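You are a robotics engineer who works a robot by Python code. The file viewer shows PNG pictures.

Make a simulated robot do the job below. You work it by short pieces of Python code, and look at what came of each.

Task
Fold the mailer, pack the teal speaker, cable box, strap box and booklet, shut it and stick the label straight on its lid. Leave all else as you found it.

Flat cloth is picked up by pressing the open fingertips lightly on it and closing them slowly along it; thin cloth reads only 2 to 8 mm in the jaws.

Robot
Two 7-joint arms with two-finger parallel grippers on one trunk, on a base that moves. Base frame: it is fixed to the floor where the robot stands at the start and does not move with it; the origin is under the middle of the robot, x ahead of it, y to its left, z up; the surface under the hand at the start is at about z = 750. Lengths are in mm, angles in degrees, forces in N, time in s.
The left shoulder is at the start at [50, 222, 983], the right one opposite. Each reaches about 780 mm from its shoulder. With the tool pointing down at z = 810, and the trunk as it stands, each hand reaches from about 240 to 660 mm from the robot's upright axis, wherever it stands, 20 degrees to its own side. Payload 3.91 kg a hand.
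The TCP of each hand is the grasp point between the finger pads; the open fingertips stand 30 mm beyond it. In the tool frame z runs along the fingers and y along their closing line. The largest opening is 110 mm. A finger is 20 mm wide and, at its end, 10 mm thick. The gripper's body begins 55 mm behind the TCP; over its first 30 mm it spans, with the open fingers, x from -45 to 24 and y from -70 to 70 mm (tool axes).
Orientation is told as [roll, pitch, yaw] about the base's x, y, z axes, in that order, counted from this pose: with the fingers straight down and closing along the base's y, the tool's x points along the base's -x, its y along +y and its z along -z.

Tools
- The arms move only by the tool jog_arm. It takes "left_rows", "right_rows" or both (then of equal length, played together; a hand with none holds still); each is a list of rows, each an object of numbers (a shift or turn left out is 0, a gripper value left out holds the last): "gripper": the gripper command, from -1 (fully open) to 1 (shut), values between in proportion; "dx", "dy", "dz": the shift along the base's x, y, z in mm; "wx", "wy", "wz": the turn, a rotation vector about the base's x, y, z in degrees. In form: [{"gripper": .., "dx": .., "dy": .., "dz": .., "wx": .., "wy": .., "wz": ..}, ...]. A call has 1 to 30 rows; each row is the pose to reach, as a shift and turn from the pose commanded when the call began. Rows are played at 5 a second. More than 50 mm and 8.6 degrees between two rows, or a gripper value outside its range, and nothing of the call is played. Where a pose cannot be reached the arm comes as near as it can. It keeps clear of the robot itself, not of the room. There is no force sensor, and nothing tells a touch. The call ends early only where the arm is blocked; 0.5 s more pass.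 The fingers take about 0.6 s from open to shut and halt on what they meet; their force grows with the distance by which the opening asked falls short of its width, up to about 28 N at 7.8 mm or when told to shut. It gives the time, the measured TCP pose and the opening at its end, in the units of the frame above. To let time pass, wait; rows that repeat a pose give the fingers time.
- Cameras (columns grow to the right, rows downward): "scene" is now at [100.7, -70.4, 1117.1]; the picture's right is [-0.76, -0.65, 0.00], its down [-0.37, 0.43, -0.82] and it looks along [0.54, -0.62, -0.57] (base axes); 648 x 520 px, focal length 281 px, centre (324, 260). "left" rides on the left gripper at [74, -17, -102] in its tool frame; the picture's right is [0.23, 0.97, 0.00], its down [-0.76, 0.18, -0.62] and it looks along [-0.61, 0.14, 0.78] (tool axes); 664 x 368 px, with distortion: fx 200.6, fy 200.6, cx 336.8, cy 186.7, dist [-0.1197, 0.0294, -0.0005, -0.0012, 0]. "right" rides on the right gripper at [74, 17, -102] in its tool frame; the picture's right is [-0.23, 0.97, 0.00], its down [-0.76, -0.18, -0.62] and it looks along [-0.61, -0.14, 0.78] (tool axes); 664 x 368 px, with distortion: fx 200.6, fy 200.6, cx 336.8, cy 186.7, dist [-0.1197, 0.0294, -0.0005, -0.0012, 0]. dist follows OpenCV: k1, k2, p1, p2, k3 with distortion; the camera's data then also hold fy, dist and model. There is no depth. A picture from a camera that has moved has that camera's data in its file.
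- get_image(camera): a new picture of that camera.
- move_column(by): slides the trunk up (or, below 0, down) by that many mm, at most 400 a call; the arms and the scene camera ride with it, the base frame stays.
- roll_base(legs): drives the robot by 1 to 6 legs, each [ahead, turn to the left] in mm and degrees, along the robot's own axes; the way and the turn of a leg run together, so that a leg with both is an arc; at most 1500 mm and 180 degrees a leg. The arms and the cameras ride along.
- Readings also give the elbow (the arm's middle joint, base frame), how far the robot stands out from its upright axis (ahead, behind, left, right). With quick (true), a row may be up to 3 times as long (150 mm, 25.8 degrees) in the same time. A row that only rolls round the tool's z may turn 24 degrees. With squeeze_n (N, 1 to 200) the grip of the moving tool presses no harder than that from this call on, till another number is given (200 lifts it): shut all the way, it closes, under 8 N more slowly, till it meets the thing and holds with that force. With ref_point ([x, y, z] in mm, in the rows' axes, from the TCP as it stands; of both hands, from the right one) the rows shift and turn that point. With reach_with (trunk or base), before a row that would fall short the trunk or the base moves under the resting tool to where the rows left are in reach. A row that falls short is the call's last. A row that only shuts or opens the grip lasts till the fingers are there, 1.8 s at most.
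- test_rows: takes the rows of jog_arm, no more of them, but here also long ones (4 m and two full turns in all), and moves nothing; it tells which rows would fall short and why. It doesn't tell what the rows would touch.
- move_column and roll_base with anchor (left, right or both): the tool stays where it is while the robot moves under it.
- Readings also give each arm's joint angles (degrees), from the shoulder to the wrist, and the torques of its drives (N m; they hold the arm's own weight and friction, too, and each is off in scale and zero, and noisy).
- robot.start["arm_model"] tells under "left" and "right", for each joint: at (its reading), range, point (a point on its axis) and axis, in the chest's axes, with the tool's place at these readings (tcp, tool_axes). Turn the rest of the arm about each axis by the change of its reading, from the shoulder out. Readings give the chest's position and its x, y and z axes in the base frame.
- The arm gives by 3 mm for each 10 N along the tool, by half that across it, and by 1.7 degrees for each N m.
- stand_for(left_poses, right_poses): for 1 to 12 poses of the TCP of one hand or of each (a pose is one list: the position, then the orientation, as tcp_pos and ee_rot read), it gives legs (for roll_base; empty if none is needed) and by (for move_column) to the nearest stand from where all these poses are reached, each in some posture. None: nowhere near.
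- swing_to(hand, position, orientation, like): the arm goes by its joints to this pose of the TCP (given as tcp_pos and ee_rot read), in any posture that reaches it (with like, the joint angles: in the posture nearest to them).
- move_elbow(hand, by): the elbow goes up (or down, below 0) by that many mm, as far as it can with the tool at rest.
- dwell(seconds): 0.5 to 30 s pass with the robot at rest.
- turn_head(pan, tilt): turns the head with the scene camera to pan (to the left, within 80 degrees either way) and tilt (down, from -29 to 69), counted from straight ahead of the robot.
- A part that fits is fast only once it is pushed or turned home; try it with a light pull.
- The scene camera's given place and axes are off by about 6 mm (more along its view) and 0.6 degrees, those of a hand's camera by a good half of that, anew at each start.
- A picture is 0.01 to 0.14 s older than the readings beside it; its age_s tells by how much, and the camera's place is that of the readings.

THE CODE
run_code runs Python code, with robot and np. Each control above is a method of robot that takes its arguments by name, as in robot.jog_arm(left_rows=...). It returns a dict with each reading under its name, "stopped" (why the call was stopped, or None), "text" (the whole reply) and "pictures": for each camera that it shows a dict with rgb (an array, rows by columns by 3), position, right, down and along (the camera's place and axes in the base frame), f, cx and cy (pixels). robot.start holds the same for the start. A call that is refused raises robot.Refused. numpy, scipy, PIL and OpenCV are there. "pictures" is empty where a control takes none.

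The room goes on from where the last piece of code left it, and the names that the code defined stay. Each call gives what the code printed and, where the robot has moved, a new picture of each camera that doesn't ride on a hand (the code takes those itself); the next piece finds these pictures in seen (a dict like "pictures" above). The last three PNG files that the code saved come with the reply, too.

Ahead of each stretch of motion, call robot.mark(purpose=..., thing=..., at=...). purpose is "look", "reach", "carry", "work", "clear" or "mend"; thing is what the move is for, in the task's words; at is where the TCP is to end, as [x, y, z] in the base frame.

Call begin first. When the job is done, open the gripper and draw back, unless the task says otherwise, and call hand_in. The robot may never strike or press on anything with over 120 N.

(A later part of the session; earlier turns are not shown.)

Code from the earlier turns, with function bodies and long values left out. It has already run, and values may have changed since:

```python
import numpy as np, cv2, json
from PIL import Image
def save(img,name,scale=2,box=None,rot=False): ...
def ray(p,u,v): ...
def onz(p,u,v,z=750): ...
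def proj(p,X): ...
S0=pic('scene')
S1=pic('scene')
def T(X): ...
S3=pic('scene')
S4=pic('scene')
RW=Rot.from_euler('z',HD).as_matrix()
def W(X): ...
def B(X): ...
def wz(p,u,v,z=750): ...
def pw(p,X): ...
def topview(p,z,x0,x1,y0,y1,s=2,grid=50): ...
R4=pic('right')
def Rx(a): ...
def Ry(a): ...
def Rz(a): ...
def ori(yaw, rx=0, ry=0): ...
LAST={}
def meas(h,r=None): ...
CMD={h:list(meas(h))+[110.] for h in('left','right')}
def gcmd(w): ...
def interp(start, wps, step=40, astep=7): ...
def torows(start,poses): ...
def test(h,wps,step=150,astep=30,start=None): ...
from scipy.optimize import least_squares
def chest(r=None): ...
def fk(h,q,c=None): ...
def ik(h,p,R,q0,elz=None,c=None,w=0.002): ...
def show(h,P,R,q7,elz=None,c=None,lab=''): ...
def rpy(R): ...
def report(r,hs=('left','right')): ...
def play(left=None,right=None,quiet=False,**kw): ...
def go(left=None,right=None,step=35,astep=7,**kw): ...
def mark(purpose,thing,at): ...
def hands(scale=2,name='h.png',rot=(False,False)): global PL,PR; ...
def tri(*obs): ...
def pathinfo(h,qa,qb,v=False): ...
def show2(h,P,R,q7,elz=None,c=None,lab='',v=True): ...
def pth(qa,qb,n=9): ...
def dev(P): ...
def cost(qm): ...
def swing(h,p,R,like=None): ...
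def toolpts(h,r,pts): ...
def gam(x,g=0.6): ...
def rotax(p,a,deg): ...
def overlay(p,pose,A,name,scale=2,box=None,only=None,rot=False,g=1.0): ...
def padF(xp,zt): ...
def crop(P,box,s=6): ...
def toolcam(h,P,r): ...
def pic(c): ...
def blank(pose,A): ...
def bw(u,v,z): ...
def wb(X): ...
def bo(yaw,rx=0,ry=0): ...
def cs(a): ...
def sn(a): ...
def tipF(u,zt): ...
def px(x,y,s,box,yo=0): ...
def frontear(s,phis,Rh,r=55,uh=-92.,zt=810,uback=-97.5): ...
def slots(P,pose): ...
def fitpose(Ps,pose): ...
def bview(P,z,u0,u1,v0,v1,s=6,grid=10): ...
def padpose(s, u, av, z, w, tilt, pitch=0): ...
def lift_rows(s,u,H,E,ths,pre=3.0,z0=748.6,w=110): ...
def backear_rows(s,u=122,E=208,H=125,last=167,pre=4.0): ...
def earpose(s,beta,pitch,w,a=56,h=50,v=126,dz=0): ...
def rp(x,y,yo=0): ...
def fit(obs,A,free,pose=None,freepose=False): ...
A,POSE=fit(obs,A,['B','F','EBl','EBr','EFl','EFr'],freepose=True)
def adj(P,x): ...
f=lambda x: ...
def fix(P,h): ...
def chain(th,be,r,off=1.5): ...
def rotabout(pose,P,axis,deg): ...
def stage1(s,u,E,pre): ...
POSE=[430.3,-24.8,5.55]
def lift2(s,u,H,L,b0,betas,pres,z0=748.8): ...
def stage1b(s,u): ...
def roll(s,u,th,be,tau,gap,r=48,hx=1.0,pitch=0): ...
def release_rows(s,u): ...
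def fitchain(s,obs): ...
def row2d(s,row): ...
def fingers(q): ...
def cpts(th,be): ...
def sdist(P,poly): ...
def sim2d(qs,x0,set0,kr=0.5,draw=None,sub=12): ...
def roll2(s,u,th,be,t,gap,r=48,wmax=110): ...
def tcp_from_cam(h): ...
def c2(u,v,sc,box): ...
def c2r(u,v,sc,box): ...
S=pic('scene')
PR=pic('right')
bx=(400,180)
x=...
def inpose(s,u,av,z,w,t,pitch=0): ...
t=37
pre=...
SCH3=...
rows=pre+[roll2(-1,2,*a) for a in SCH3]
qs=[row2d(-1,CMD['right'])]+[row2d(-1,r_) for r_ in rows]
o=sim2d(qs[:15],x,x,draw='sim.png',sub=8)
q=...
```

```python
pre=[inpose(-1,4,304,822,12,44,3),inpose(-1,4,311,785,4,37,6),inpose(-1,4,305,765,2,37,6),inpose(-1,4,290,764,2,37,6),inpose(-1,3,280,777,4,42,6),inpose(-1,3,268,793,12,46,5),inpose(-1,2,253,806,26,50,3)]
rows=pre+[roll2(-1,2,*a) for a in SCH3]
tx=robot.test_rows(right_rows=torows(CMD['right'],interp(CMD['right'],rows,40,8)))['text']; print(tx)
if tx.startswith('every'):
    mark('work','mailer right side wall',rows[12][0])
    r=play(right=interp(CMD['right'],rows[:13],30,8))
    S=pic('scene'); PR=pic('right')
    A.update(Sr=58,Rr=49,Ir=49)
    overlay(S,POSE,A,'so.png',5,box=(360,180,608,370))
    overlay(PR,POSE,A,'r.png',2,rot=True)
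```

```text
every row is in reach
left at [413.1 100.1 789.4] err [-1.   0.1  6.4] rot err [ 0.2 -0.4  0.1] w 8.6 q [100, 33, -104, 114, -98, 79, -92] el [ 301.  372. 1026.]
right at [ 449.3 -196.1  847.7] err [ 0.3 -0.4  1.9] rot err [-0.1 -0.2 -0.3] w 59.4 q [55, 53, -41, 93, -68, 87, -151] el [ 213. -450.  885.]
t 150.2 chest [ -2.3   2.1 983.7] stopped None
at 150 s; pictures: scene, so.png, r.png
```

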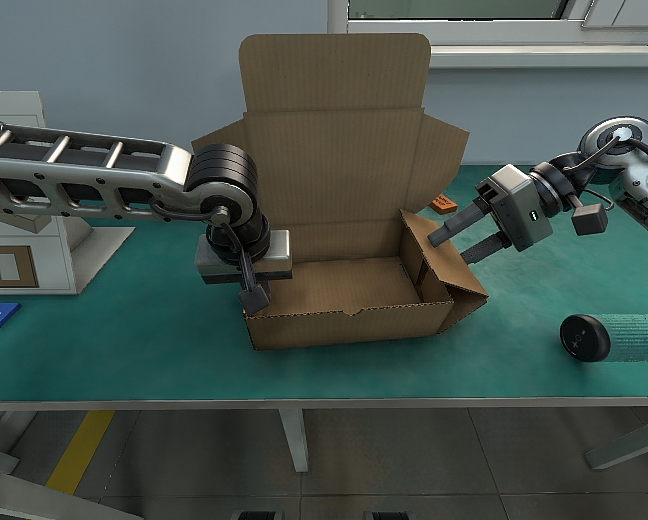

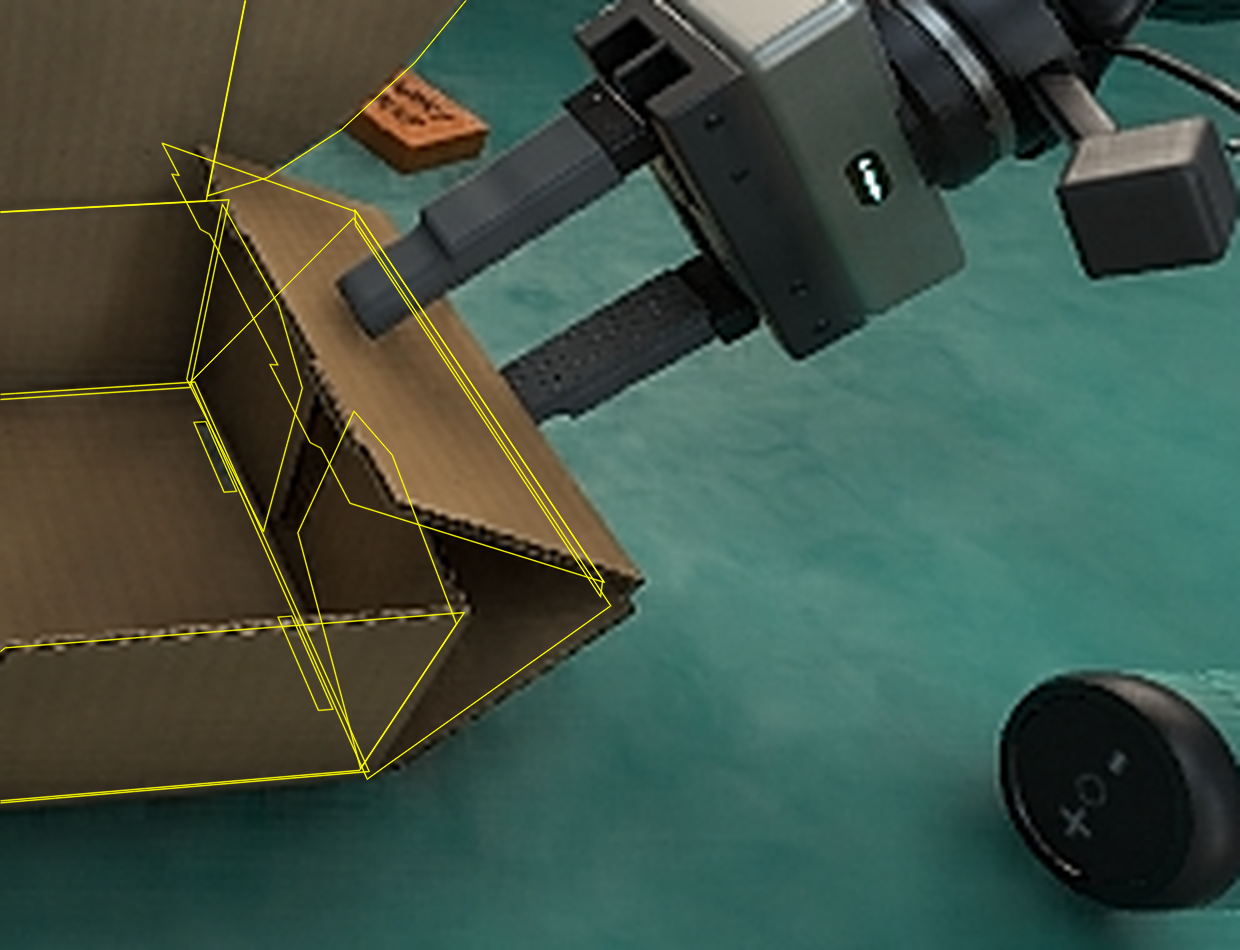

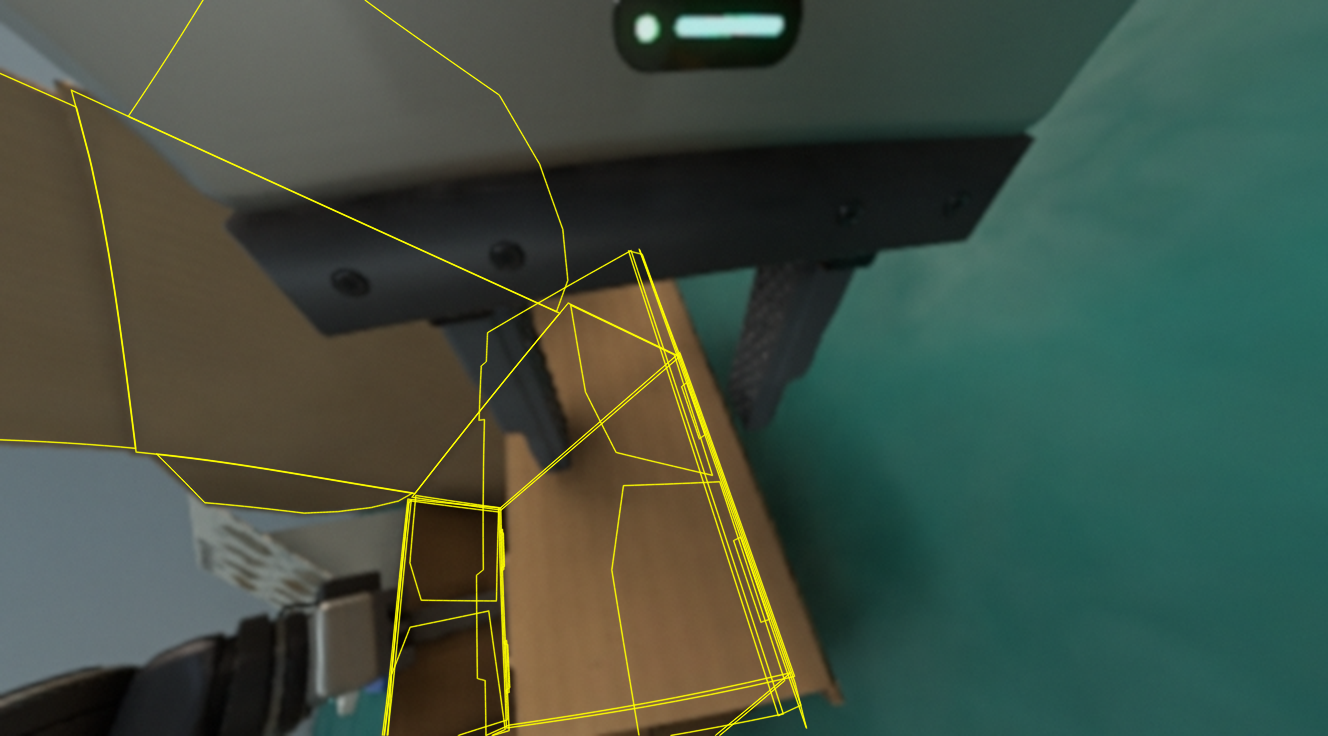

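```python
rr=[(r_[0]+np.array([0,0,dz])+ (bw(0,dv,0)-bw(0,0,0)),r_[1],r_[2]) for r_,dz,dv in zip(rows[13:],(0,0,0.5,1,1.5,2,2),(0.5,1,1,1,1,1,1))]
fin=[(bw(0,-120.5,822.5),bo(360,2.5,-4),19.),(bw(-2,-122.6,820.5),bo(360,1,-8),12.),(bw(-4,-124,818),bo(360,0,-12),6.),(bw(-4,-124,817),bo(360,0,-12),5.)]
mark('work','mailer right inner wall',fin[-1][0])
r=play(right=interp(CMD['right'],rr,22,8)+fin)
print(wb(meas('right')[0]))
S=pic('scene'); PR=pic('right'); PL=pic('left')
A.update(Sr=90,Rr=90,Ir=90,EFr=90,EBr=90,B=86.5)
overlay(S,POSE,A,'so.png',5,box=(230,180,480,370))
save(gam(PR['rgb'],0.8),'r.png',2,rot=True); save(gam(PL['rgb'],0.8),'l.png',2,rot=True)
```

```text
left at [413.1 100.1 789.4] err [-1.   0.1  6.4] rot err [ 0.1 -0.2  0.1] w 8.6 q [100, 33, -104, 114, -98, 79, -92] el [ 301.  372. 1026.]
right at [ 438.8 -148.3  825.3] err [0.5 0.4 8.3] rot err [ 0.1 -0.6  0. ] w 8.8 q [76, 42, -68, 112, -106, 99, -120] el [ 276. -404.  937.]
t 153.1 chest [ -3.3   1.1 983.2] stopped None
[  -3.49025071 -123.69605505  825.3       ]
at 154 s; pictures: scene, so.png, r.png, l.png
```

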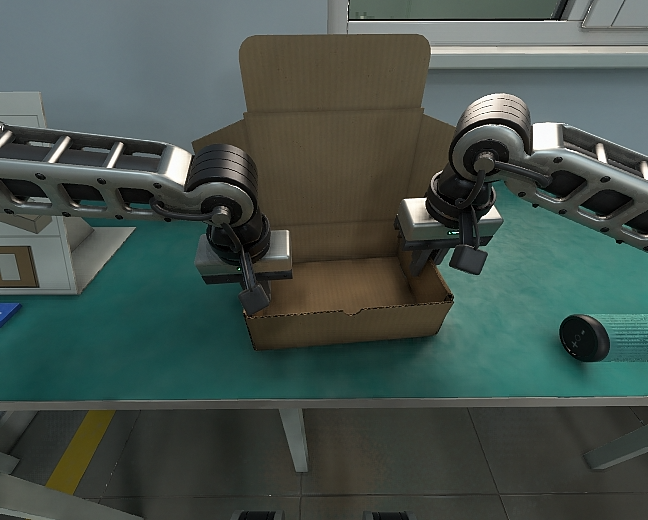

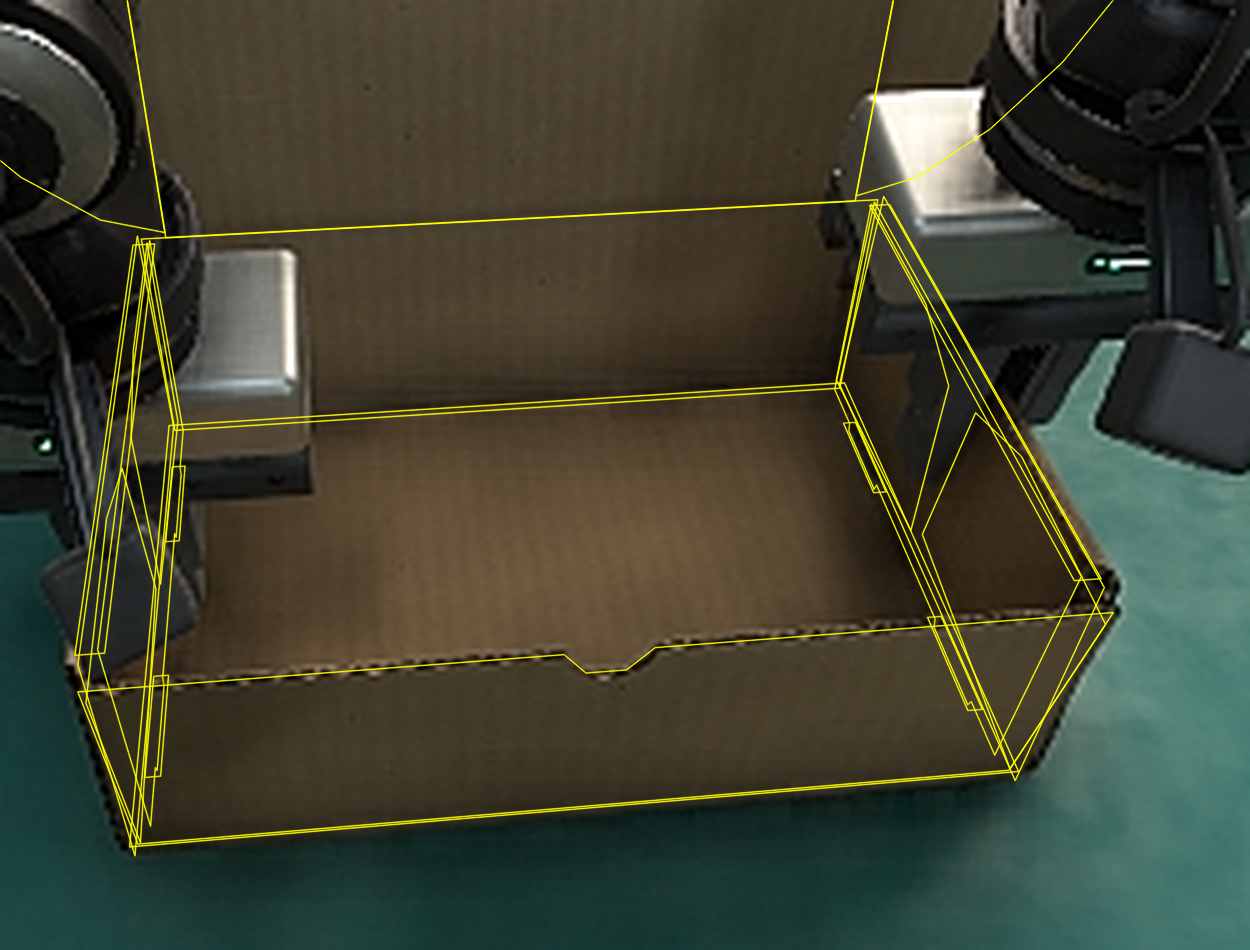

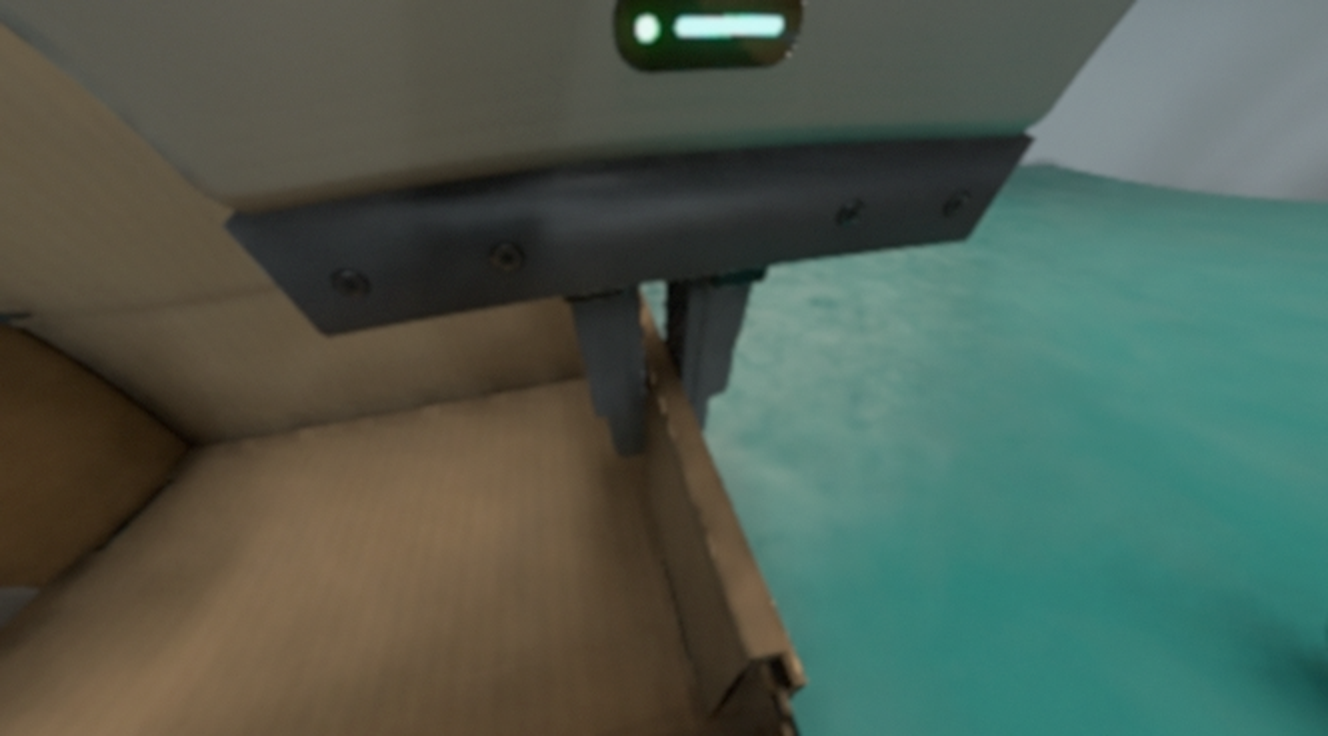

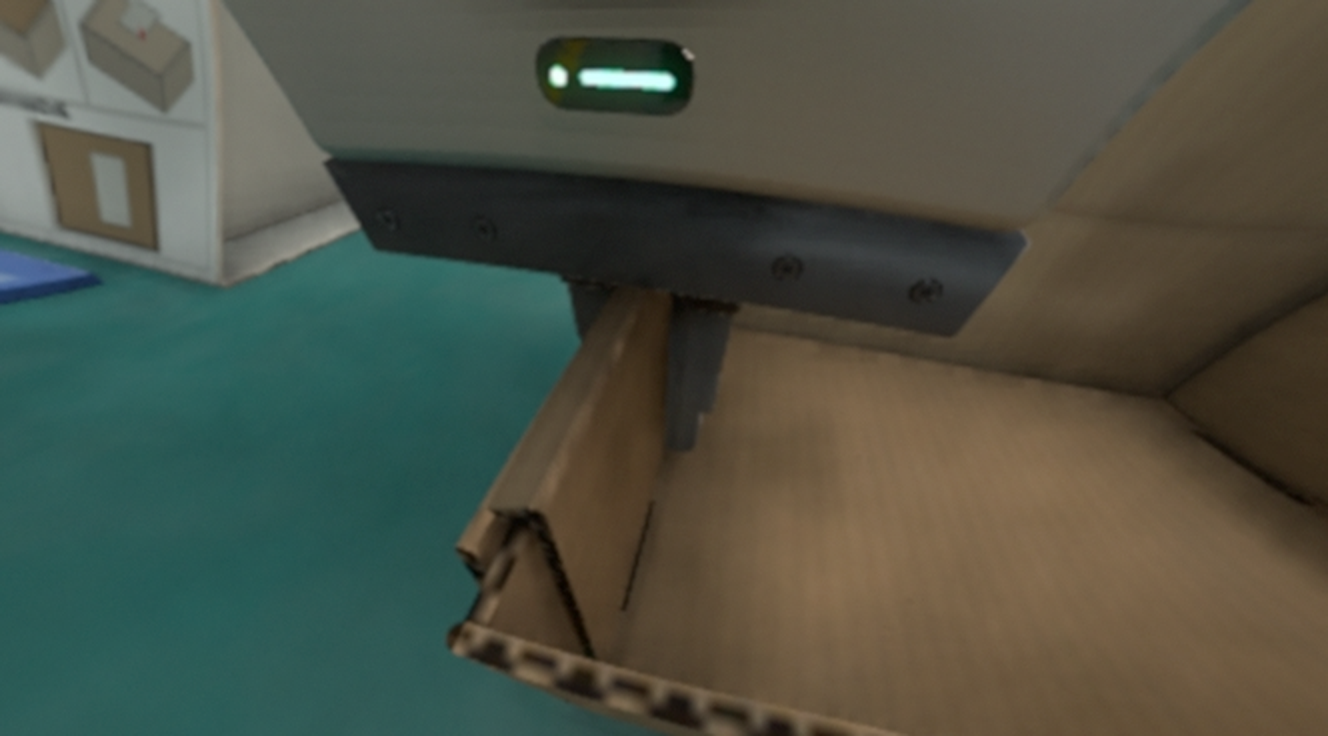

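```python
Rq=bo(360,0,-12)
rows=[(bw(-4,-125,813),Rq,9.),(bw(-4,-125.3,801),Rq,9.),(bw(-4,-125.3,790),Rq,9.),(bw(-4,-125.3,784),Rq,8.),(bw(-4,-125.3,781),Rq,7.),(bw(-4,-125.3,781),Rq,7.)]
mark('work','mailer right inner wall',rows[-1][0])
r=play(right=rows)
print(wb(meas('right')[0]))
S=pic('scene'); PL=pic('left'); PR=pic('right')
save(gam(PR['rgb'],0.7),'r.png',2,rot=True); save(gam(PL['rgb'],0.7),'l.png',2,rot=True)
```

```text
left at [413.1 100.1 789.4] err [-1.   0.1  6.4] rot err [ 0.1 -0.2  0.1] w 8.6 q [100, 33, -104, 114, -98, 79, -92] el [ 301.  372. 1026.]
right at [ 437.3 -148.1  787.8] err [-1.1  1.8  6.8] rot err [-0.1 -0.3  0.1] w 8.9 q [73, 42, -71, 112, -110, 96, -120] el [ 272. -404.  920.]
t 155.2 chest [ -3.4   1.3 983.3] stopped None
[  -4.93936321 -123.41308336  787.8       ]
at 155 s; pictures: scene, r.png, l.png
```

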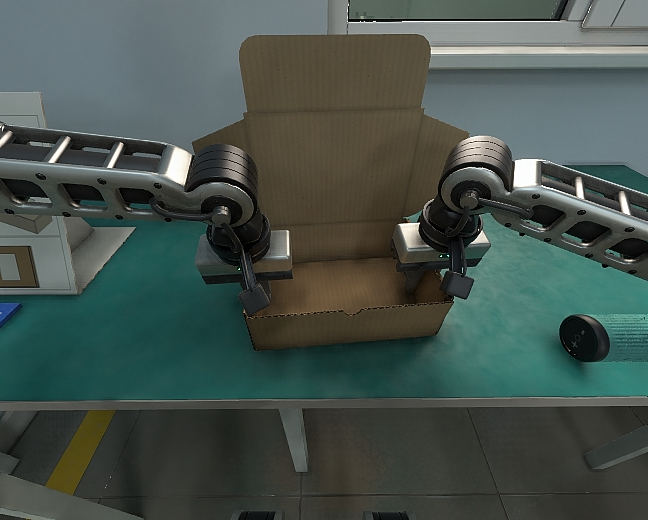

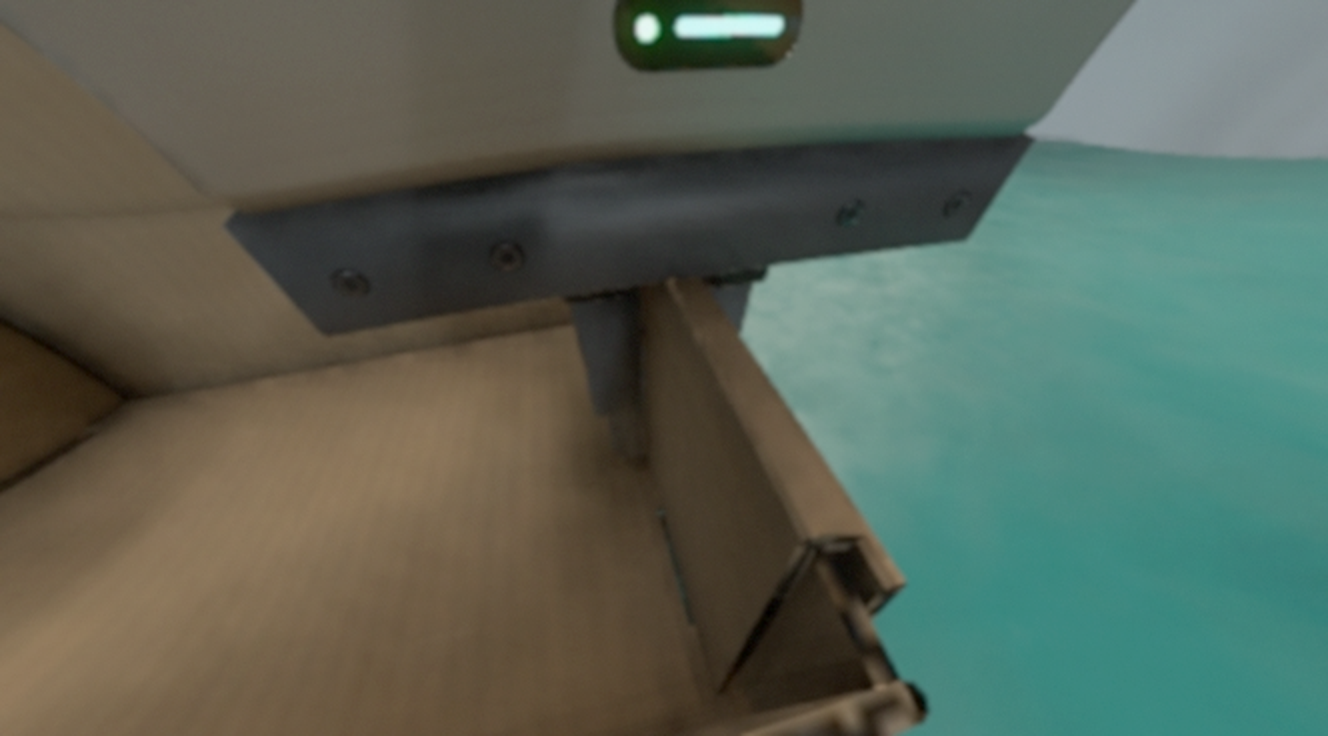

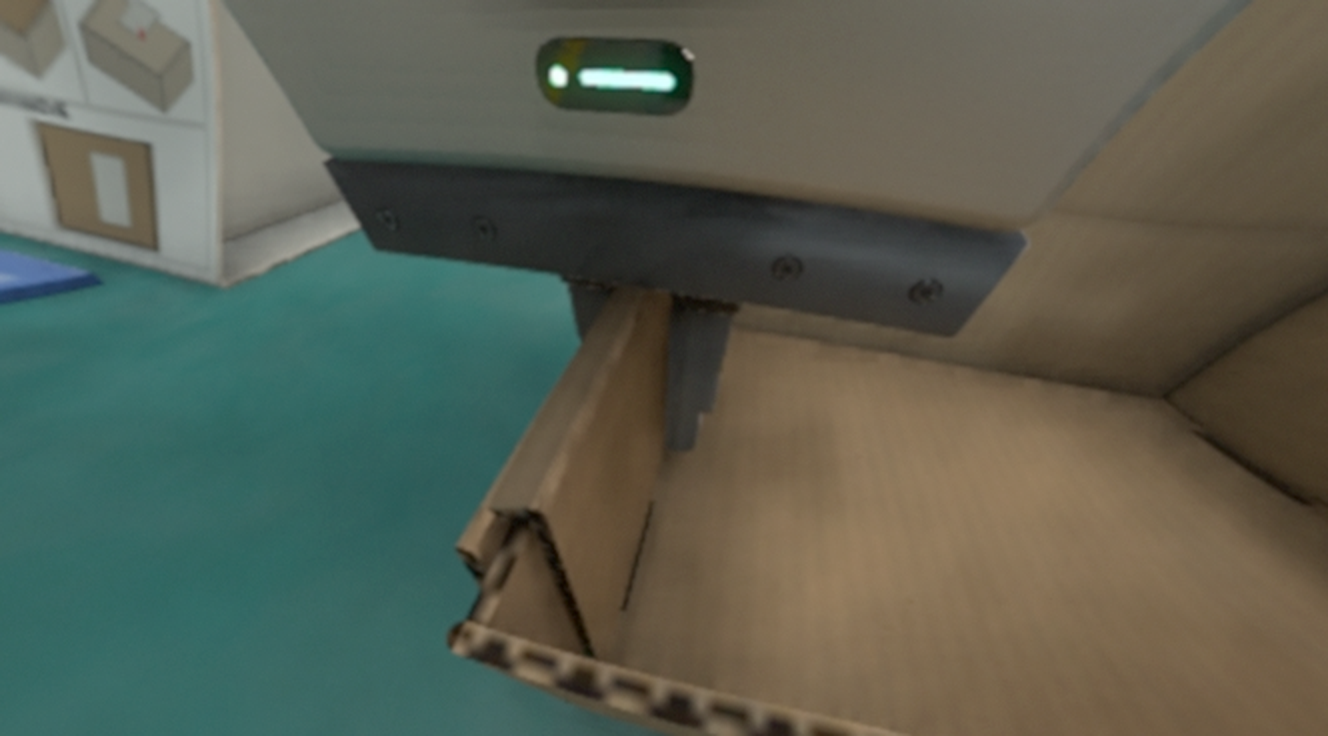

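```python
for k,v in list(globals().items()):
    if isinstance(v,dict) and 'rgb' in v: print(k,v['rgb'].shape,W(v['position']).round(0),(RW.T@np.array(v['along'])).round(2))
```

```text
S0 (520, 648, 3) [ -80.  -62. 1114.] [ 0.81  0.1  -0.57]
L0 (368, 664, 3) [   4.  153. 1098.] [ 0.22  0.58 -0.78]
R0 (368, 664, 3) [ 259. -426.  986.] [ 0.46  0.42 -0.78]
S1 (520, 648, 3) [-105.   -2. 1122.] [ 0.6   0.62 -0.5 ]
S2 (520, 648, 3) [-125.  -41. 1071.] [ 0.31  0.19 -0.93]
S3 (520, 648, 3) [  81.   21. 1102.] [ 0.73  0.15 -0.67]
S4 (520, 648, 3) [ 1.270e+02 -1.000e+00  1.102e+03] [ 0.74 -0.   -0.67]
L4 (368, 664, 3) [ 324.  -24. 1098.] [ 0.61  0.14 -0.78]
R4 (368, 664, 3) [ 209. -476.  986.] [ 0.53  0.32 -0.78]
P (520, 648, 3) [ 1.270e+02 -1.000e+00  1.103e+03] [ 0.74 -0.   -0.67]
PL (368, 664, 3) [320.  74. 873.] [ 0.74  0.22 -0.63]
PR (368, 664, 3) [ 348. -141.  867.] [ 0.77 -0.07 -0.63]
L5 (368, 664, 3) [462.  32. 901.] [ 0.6   0.14 -0.78]
S5 (520, 648, 3) [1.260e+02 1.000e+00 1.106e+03] [ 0.74 -0.   -0.67]
R6 (368, 664, 3) [390. -46. 887.] [-0.12 -0.6  -0.79]
R7 (368, 664, 3) [390. -47. 895.] [-0.12 -0.61 -0.79]
PRa (368, 664, 3) [491. -92. 895.] [ 0.59  0.2  -0.78]
PSa (520, 648, 3) [ 124.    2. 1108.] [ 0.74 -0.   -0.67]
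S8 (520, 648, 3) [1.250e+02 1.000e+00 1.106e+03] [ 0.74 -0.   -0.67]
R8 (368, 664, 3) [450. -64. 986.] [-0.1  -0.62 -0.78]
L8 (368, 664, 3) [427.  20. 886.] [ 0.61  0.15 -0.78]
PLa (368, 664, 3) [470.  64. 902.] [ 0.62 -0.07 -0.78]
R9 (368, 664, 3) [444. -53. 984.] [-0.1  -0.61 -0.78]
L9 (368, 664, 3) [426.  21. 885.] [ 0.61  0.14 -0.78]
S9 (520, 648, 3) [ 1.270e+02 -1.000e+00  1.103e+03] [ 0.74 -0.   -0.67]
PS (520, 648, 3) [ 1.270e+02 -1.000e+00  1.103e+03] [ 0.74 -0.   -0.67]
S (520, 648, 3) [ 126.   -0. 1103.] [ 0.74 -0.   -0.67]
at 155 s; pictures: none, as the robot has not moved
```

```python
save(S1['rgb'],'a.png',2); save(S3['rgb'],'b.png',2); save(S0['rgb'],'c.png',2)
```

```text
at 155 s; pictures: a.png, b.png, c.png
```

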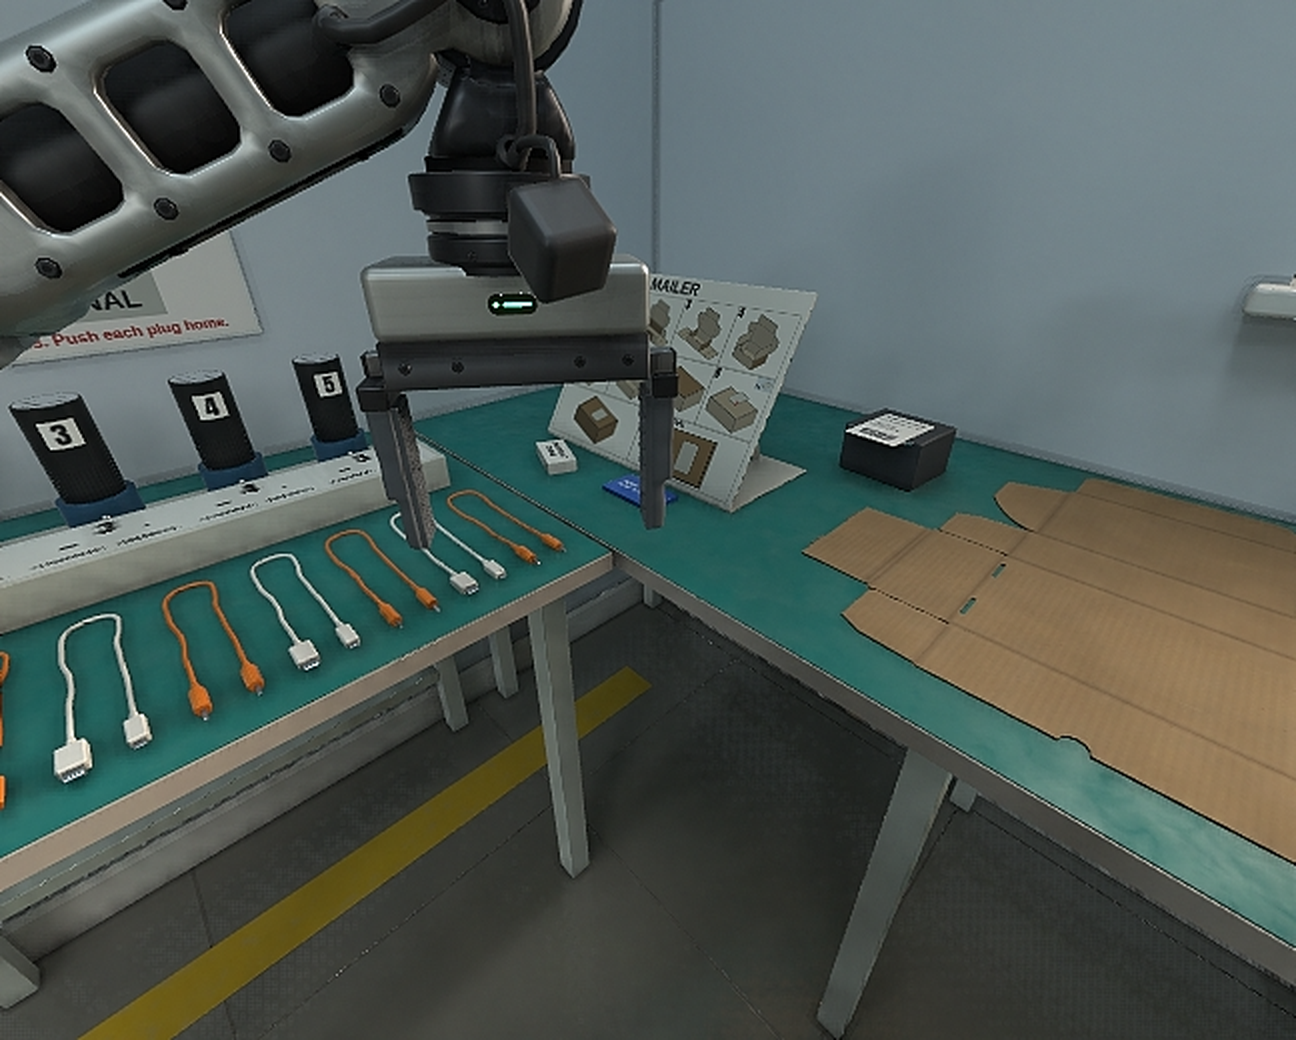

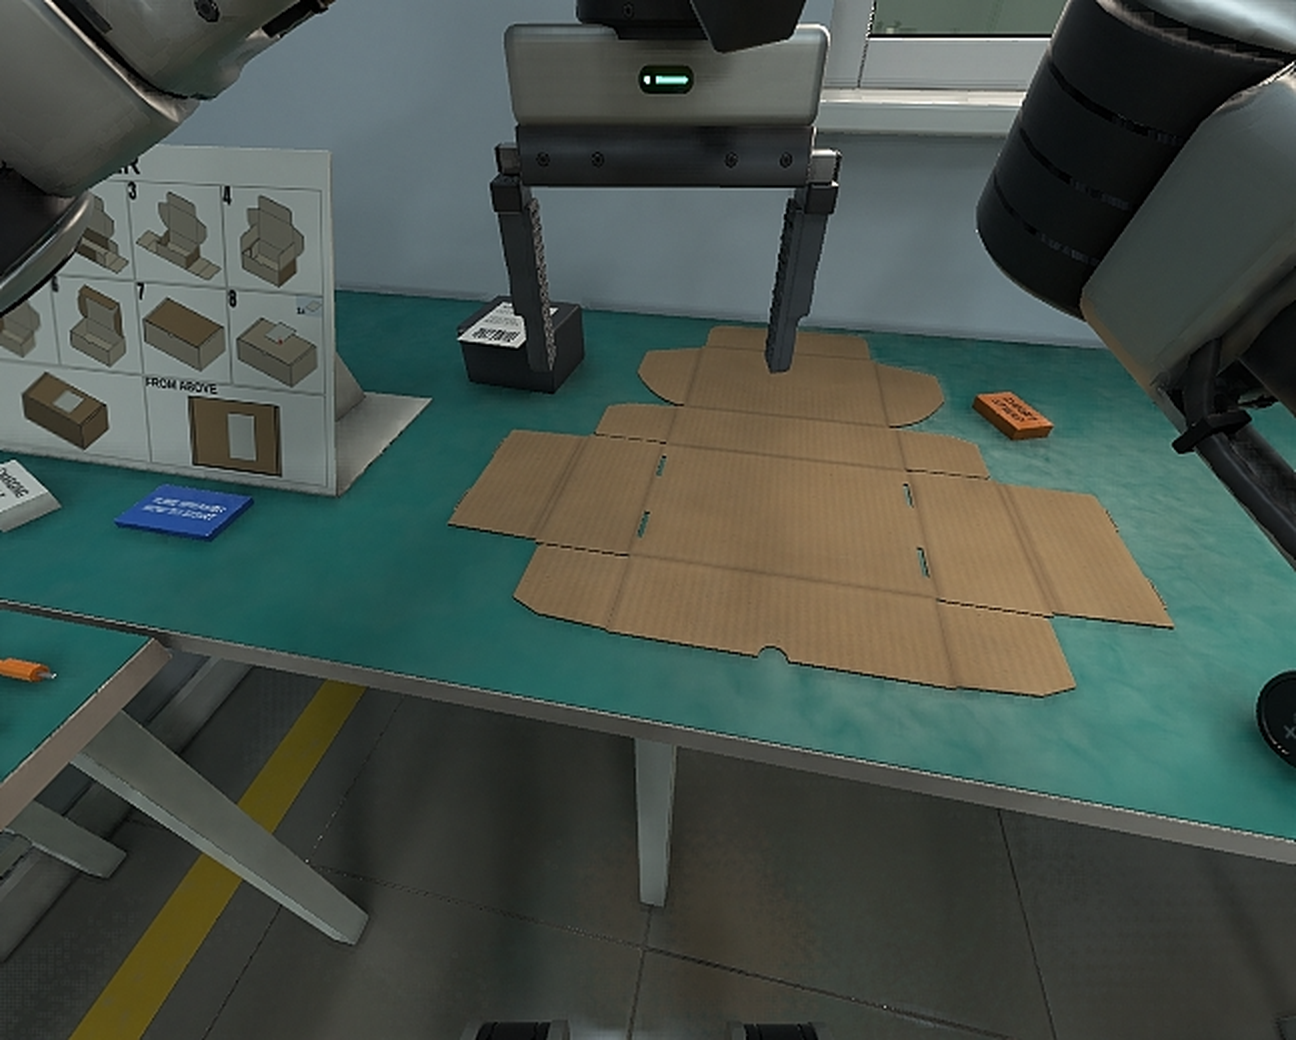

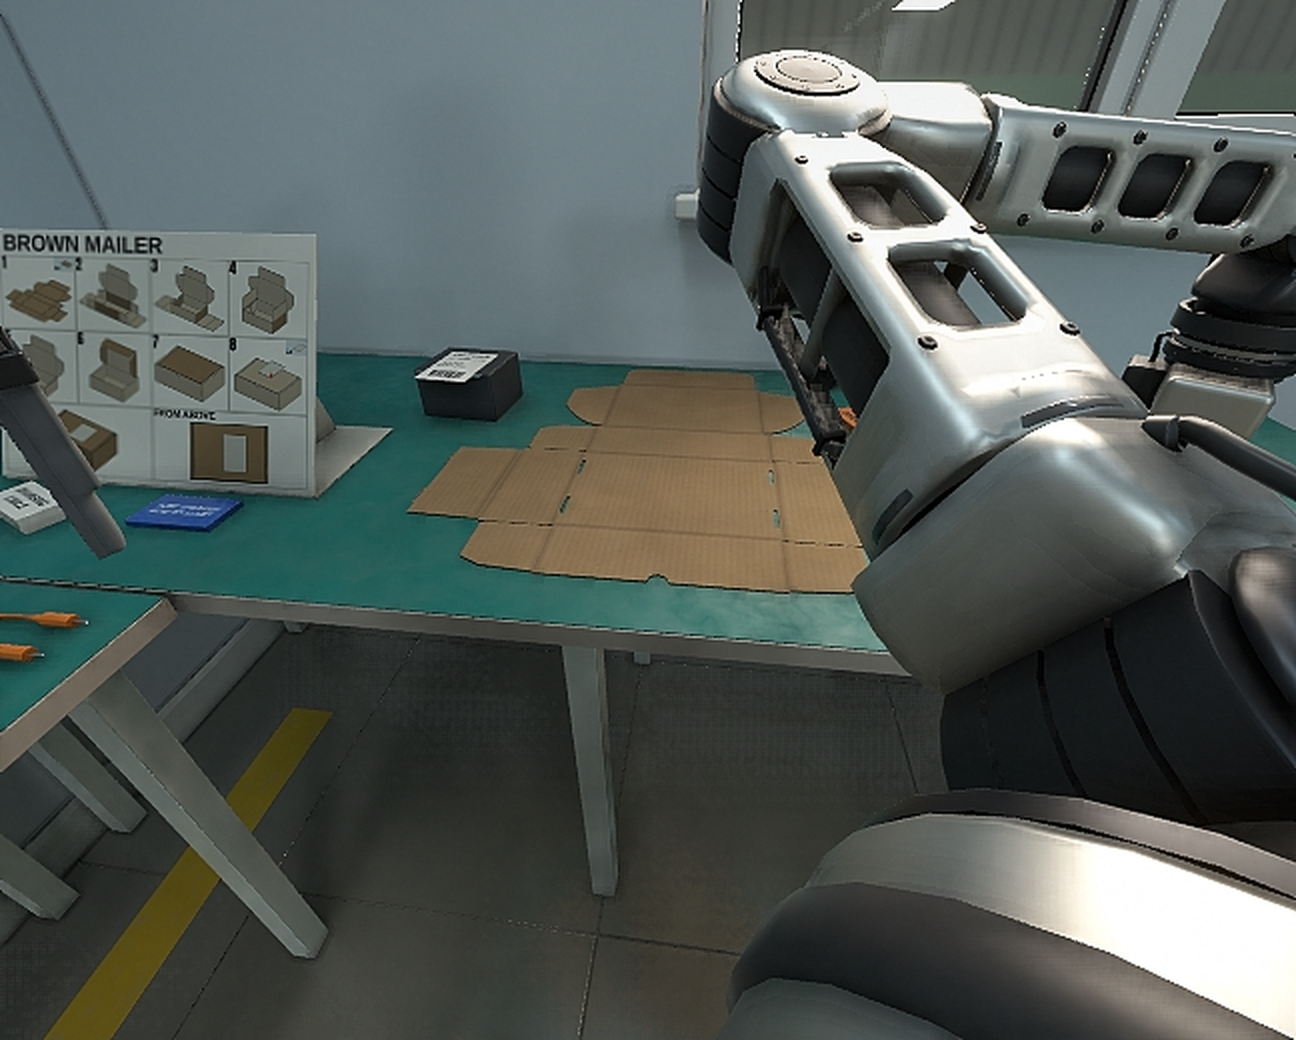

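```python
a=topview(S3,757,280,480,400,760,3,20); b=topview(S0,770,280,480,400,760,3,20)
Image.fromarray(np.vstack([a,b])).save('a.png')
Image.fromarray(np.hstack([topview(S4,770,640,800,-360,-200,4,20),topview(S4,750,640,800,-360,-200,4,20)])).save('b.png')
save(R4['rgb'],'c.png',2,rot=True)
```

```text
at 155 s; pictures: a.png, b.png, c.png
```

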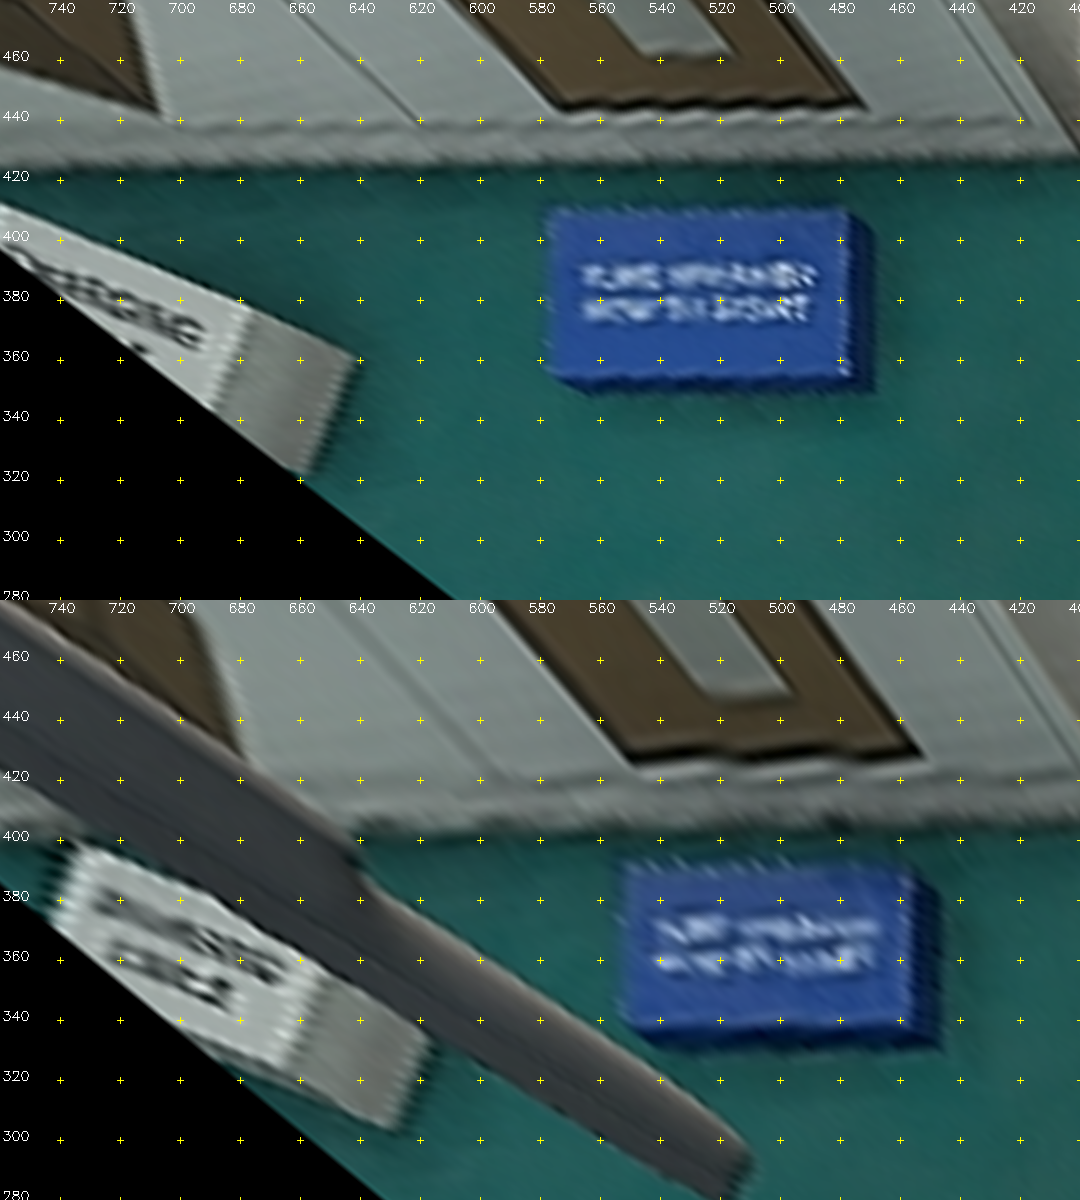

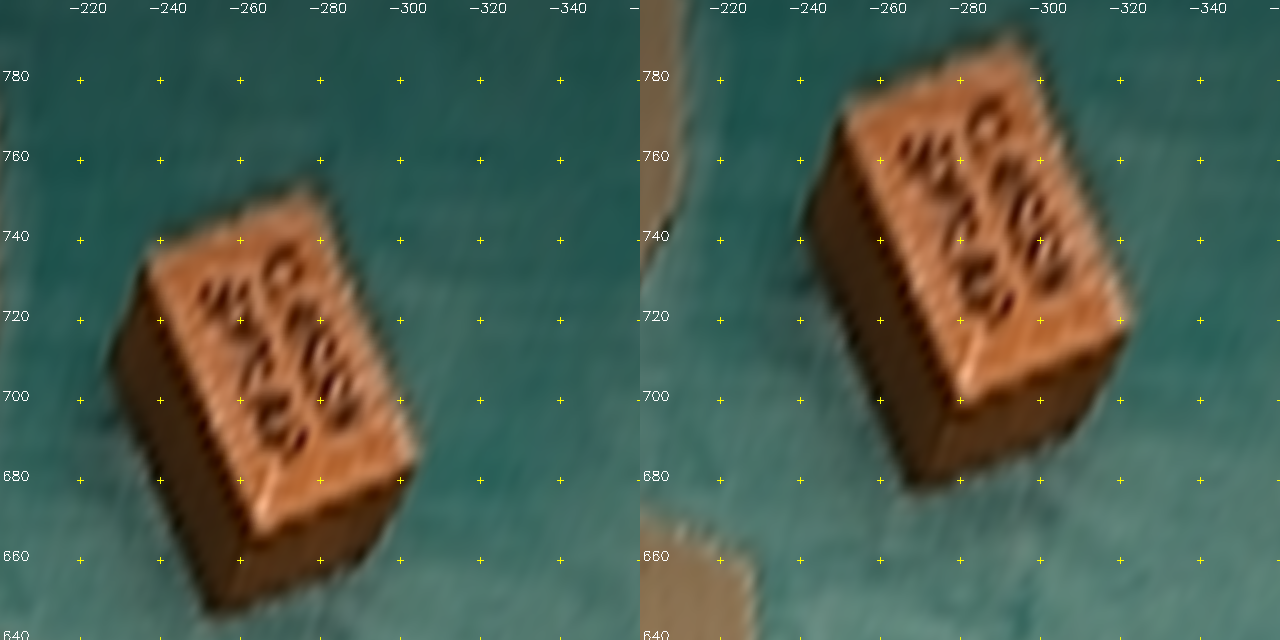

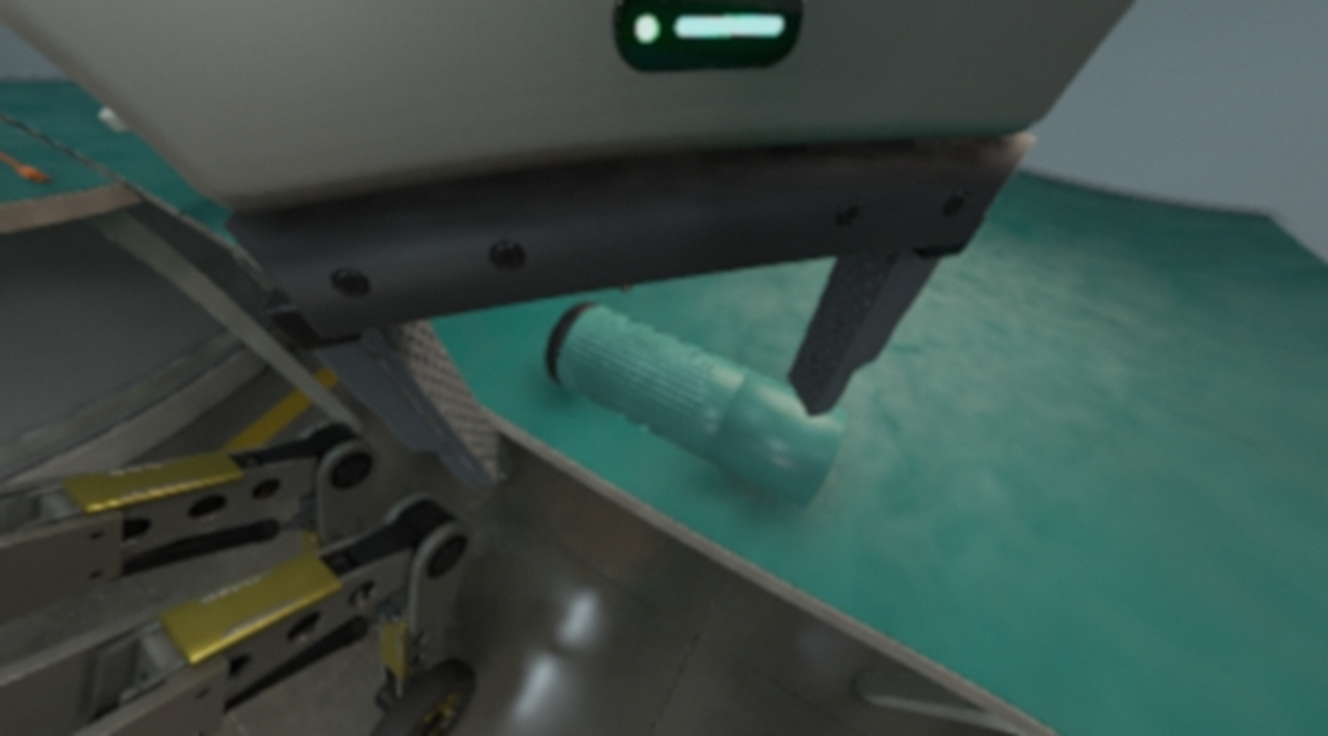

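```python
S=pic('scene')
save(gam(S['rgb'],0.9),'a.png',10,box=(548,298,648,378))
save(R4['rgb'],'b.png',6,box=(230,105,400,230),rot=True)
```

```text
at 155 s; pictures: a.png, b.png
```

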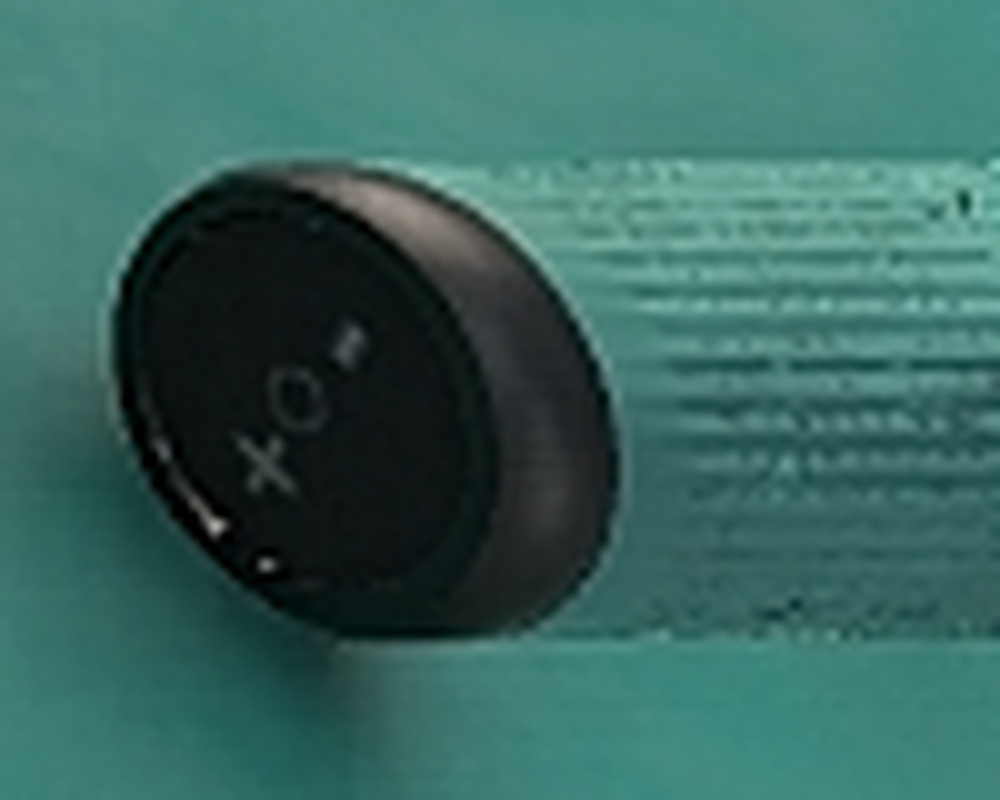

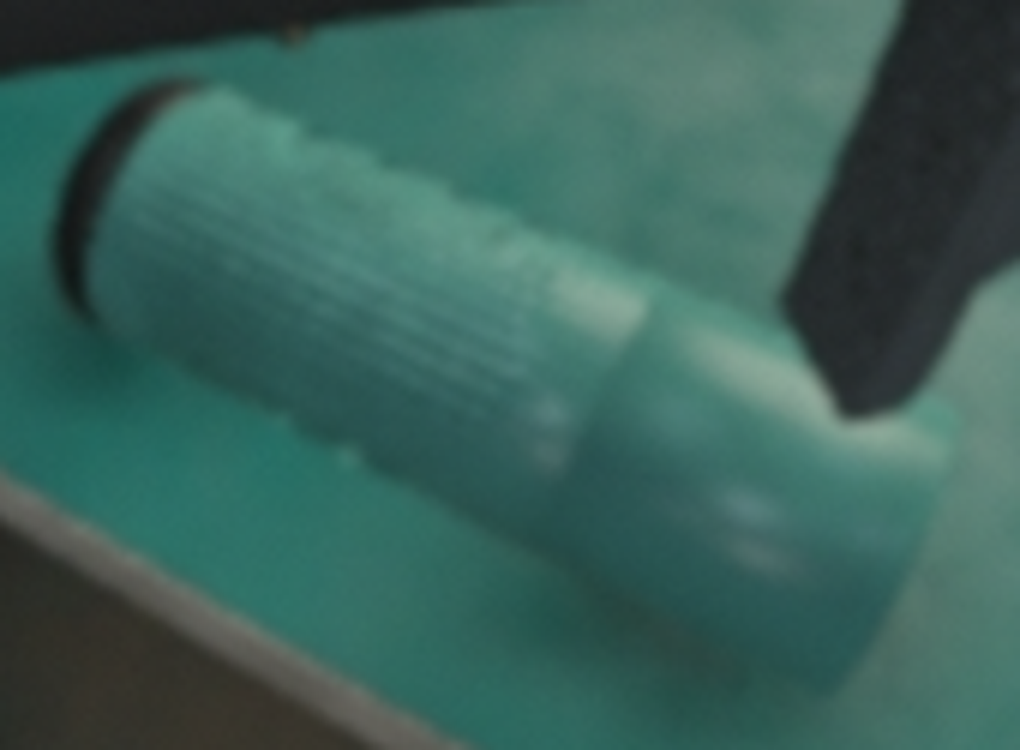

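```python
def wray(P,u,v):
    o,d=ray(P,u,v); return W(o),RW.T@d
b1=(548,298); b2=(230,105,400,230)
sil=[(S,c2(420,160,10,b1)),(S,c2(980,157,10,b1)),(S,c2(520,641,10,b1)),(S,c2(980,643,10,b1)),
     (R4,c2r(230,88,6,b2)),(R4,c2r(640,270,6,b2)),(R4,c2r(200,385,6,b2)),(R4,c2r(500,535,6,b2))]
def f(x):
    c=np.array([x[0],-430,750.2+x[2]]); a=np.array([sn(x[1]),cs(x[1]),0]); e=[]
    for P,uv in sil:
        o,d=wray(P,*uv); n=np.cross(d,a); n/=np.linalg.norm(n); e.append(abs((o-c)@n)-x[2])
    return e
so=least_squares(f,[345,0,32]); print(so.x,so.fun.round(1))
c=np.array([so.x[0],-430,750.2+so.x[2]]); a=np.array([sn(so.x[1]),cs(so.x[1]),0])
def along(P,uv):
    o,d=wray(P,*uv); t=np.linalg.lstsq(np.c_[a,-d],o-c,rcond=None)[0]; return (c+t[0]*a).round(1)
print('cap centre',along(S,c2(296,400,10,b1)),'far end',along(R4,c2r(828,692,6,b2)),along(R4,c2r(958,410,6,b2)),'step',along(R4,c2r(655,285,6,b2)))
```

```text
[335.49552885  -0.70462956  30.45930565] [-0.4 -0.6  0.7  1.5  1.2 -0.1 -0.5 -1.6]
cap centre [ 334.3 -336.2  780.7] far end [ 336.5 -511.1  780.7] [ 336.5 -511.4  780.7] step [ 335.8 -451.1  780.7]
at 155 s; pictures: none, as the robot has not moved
```

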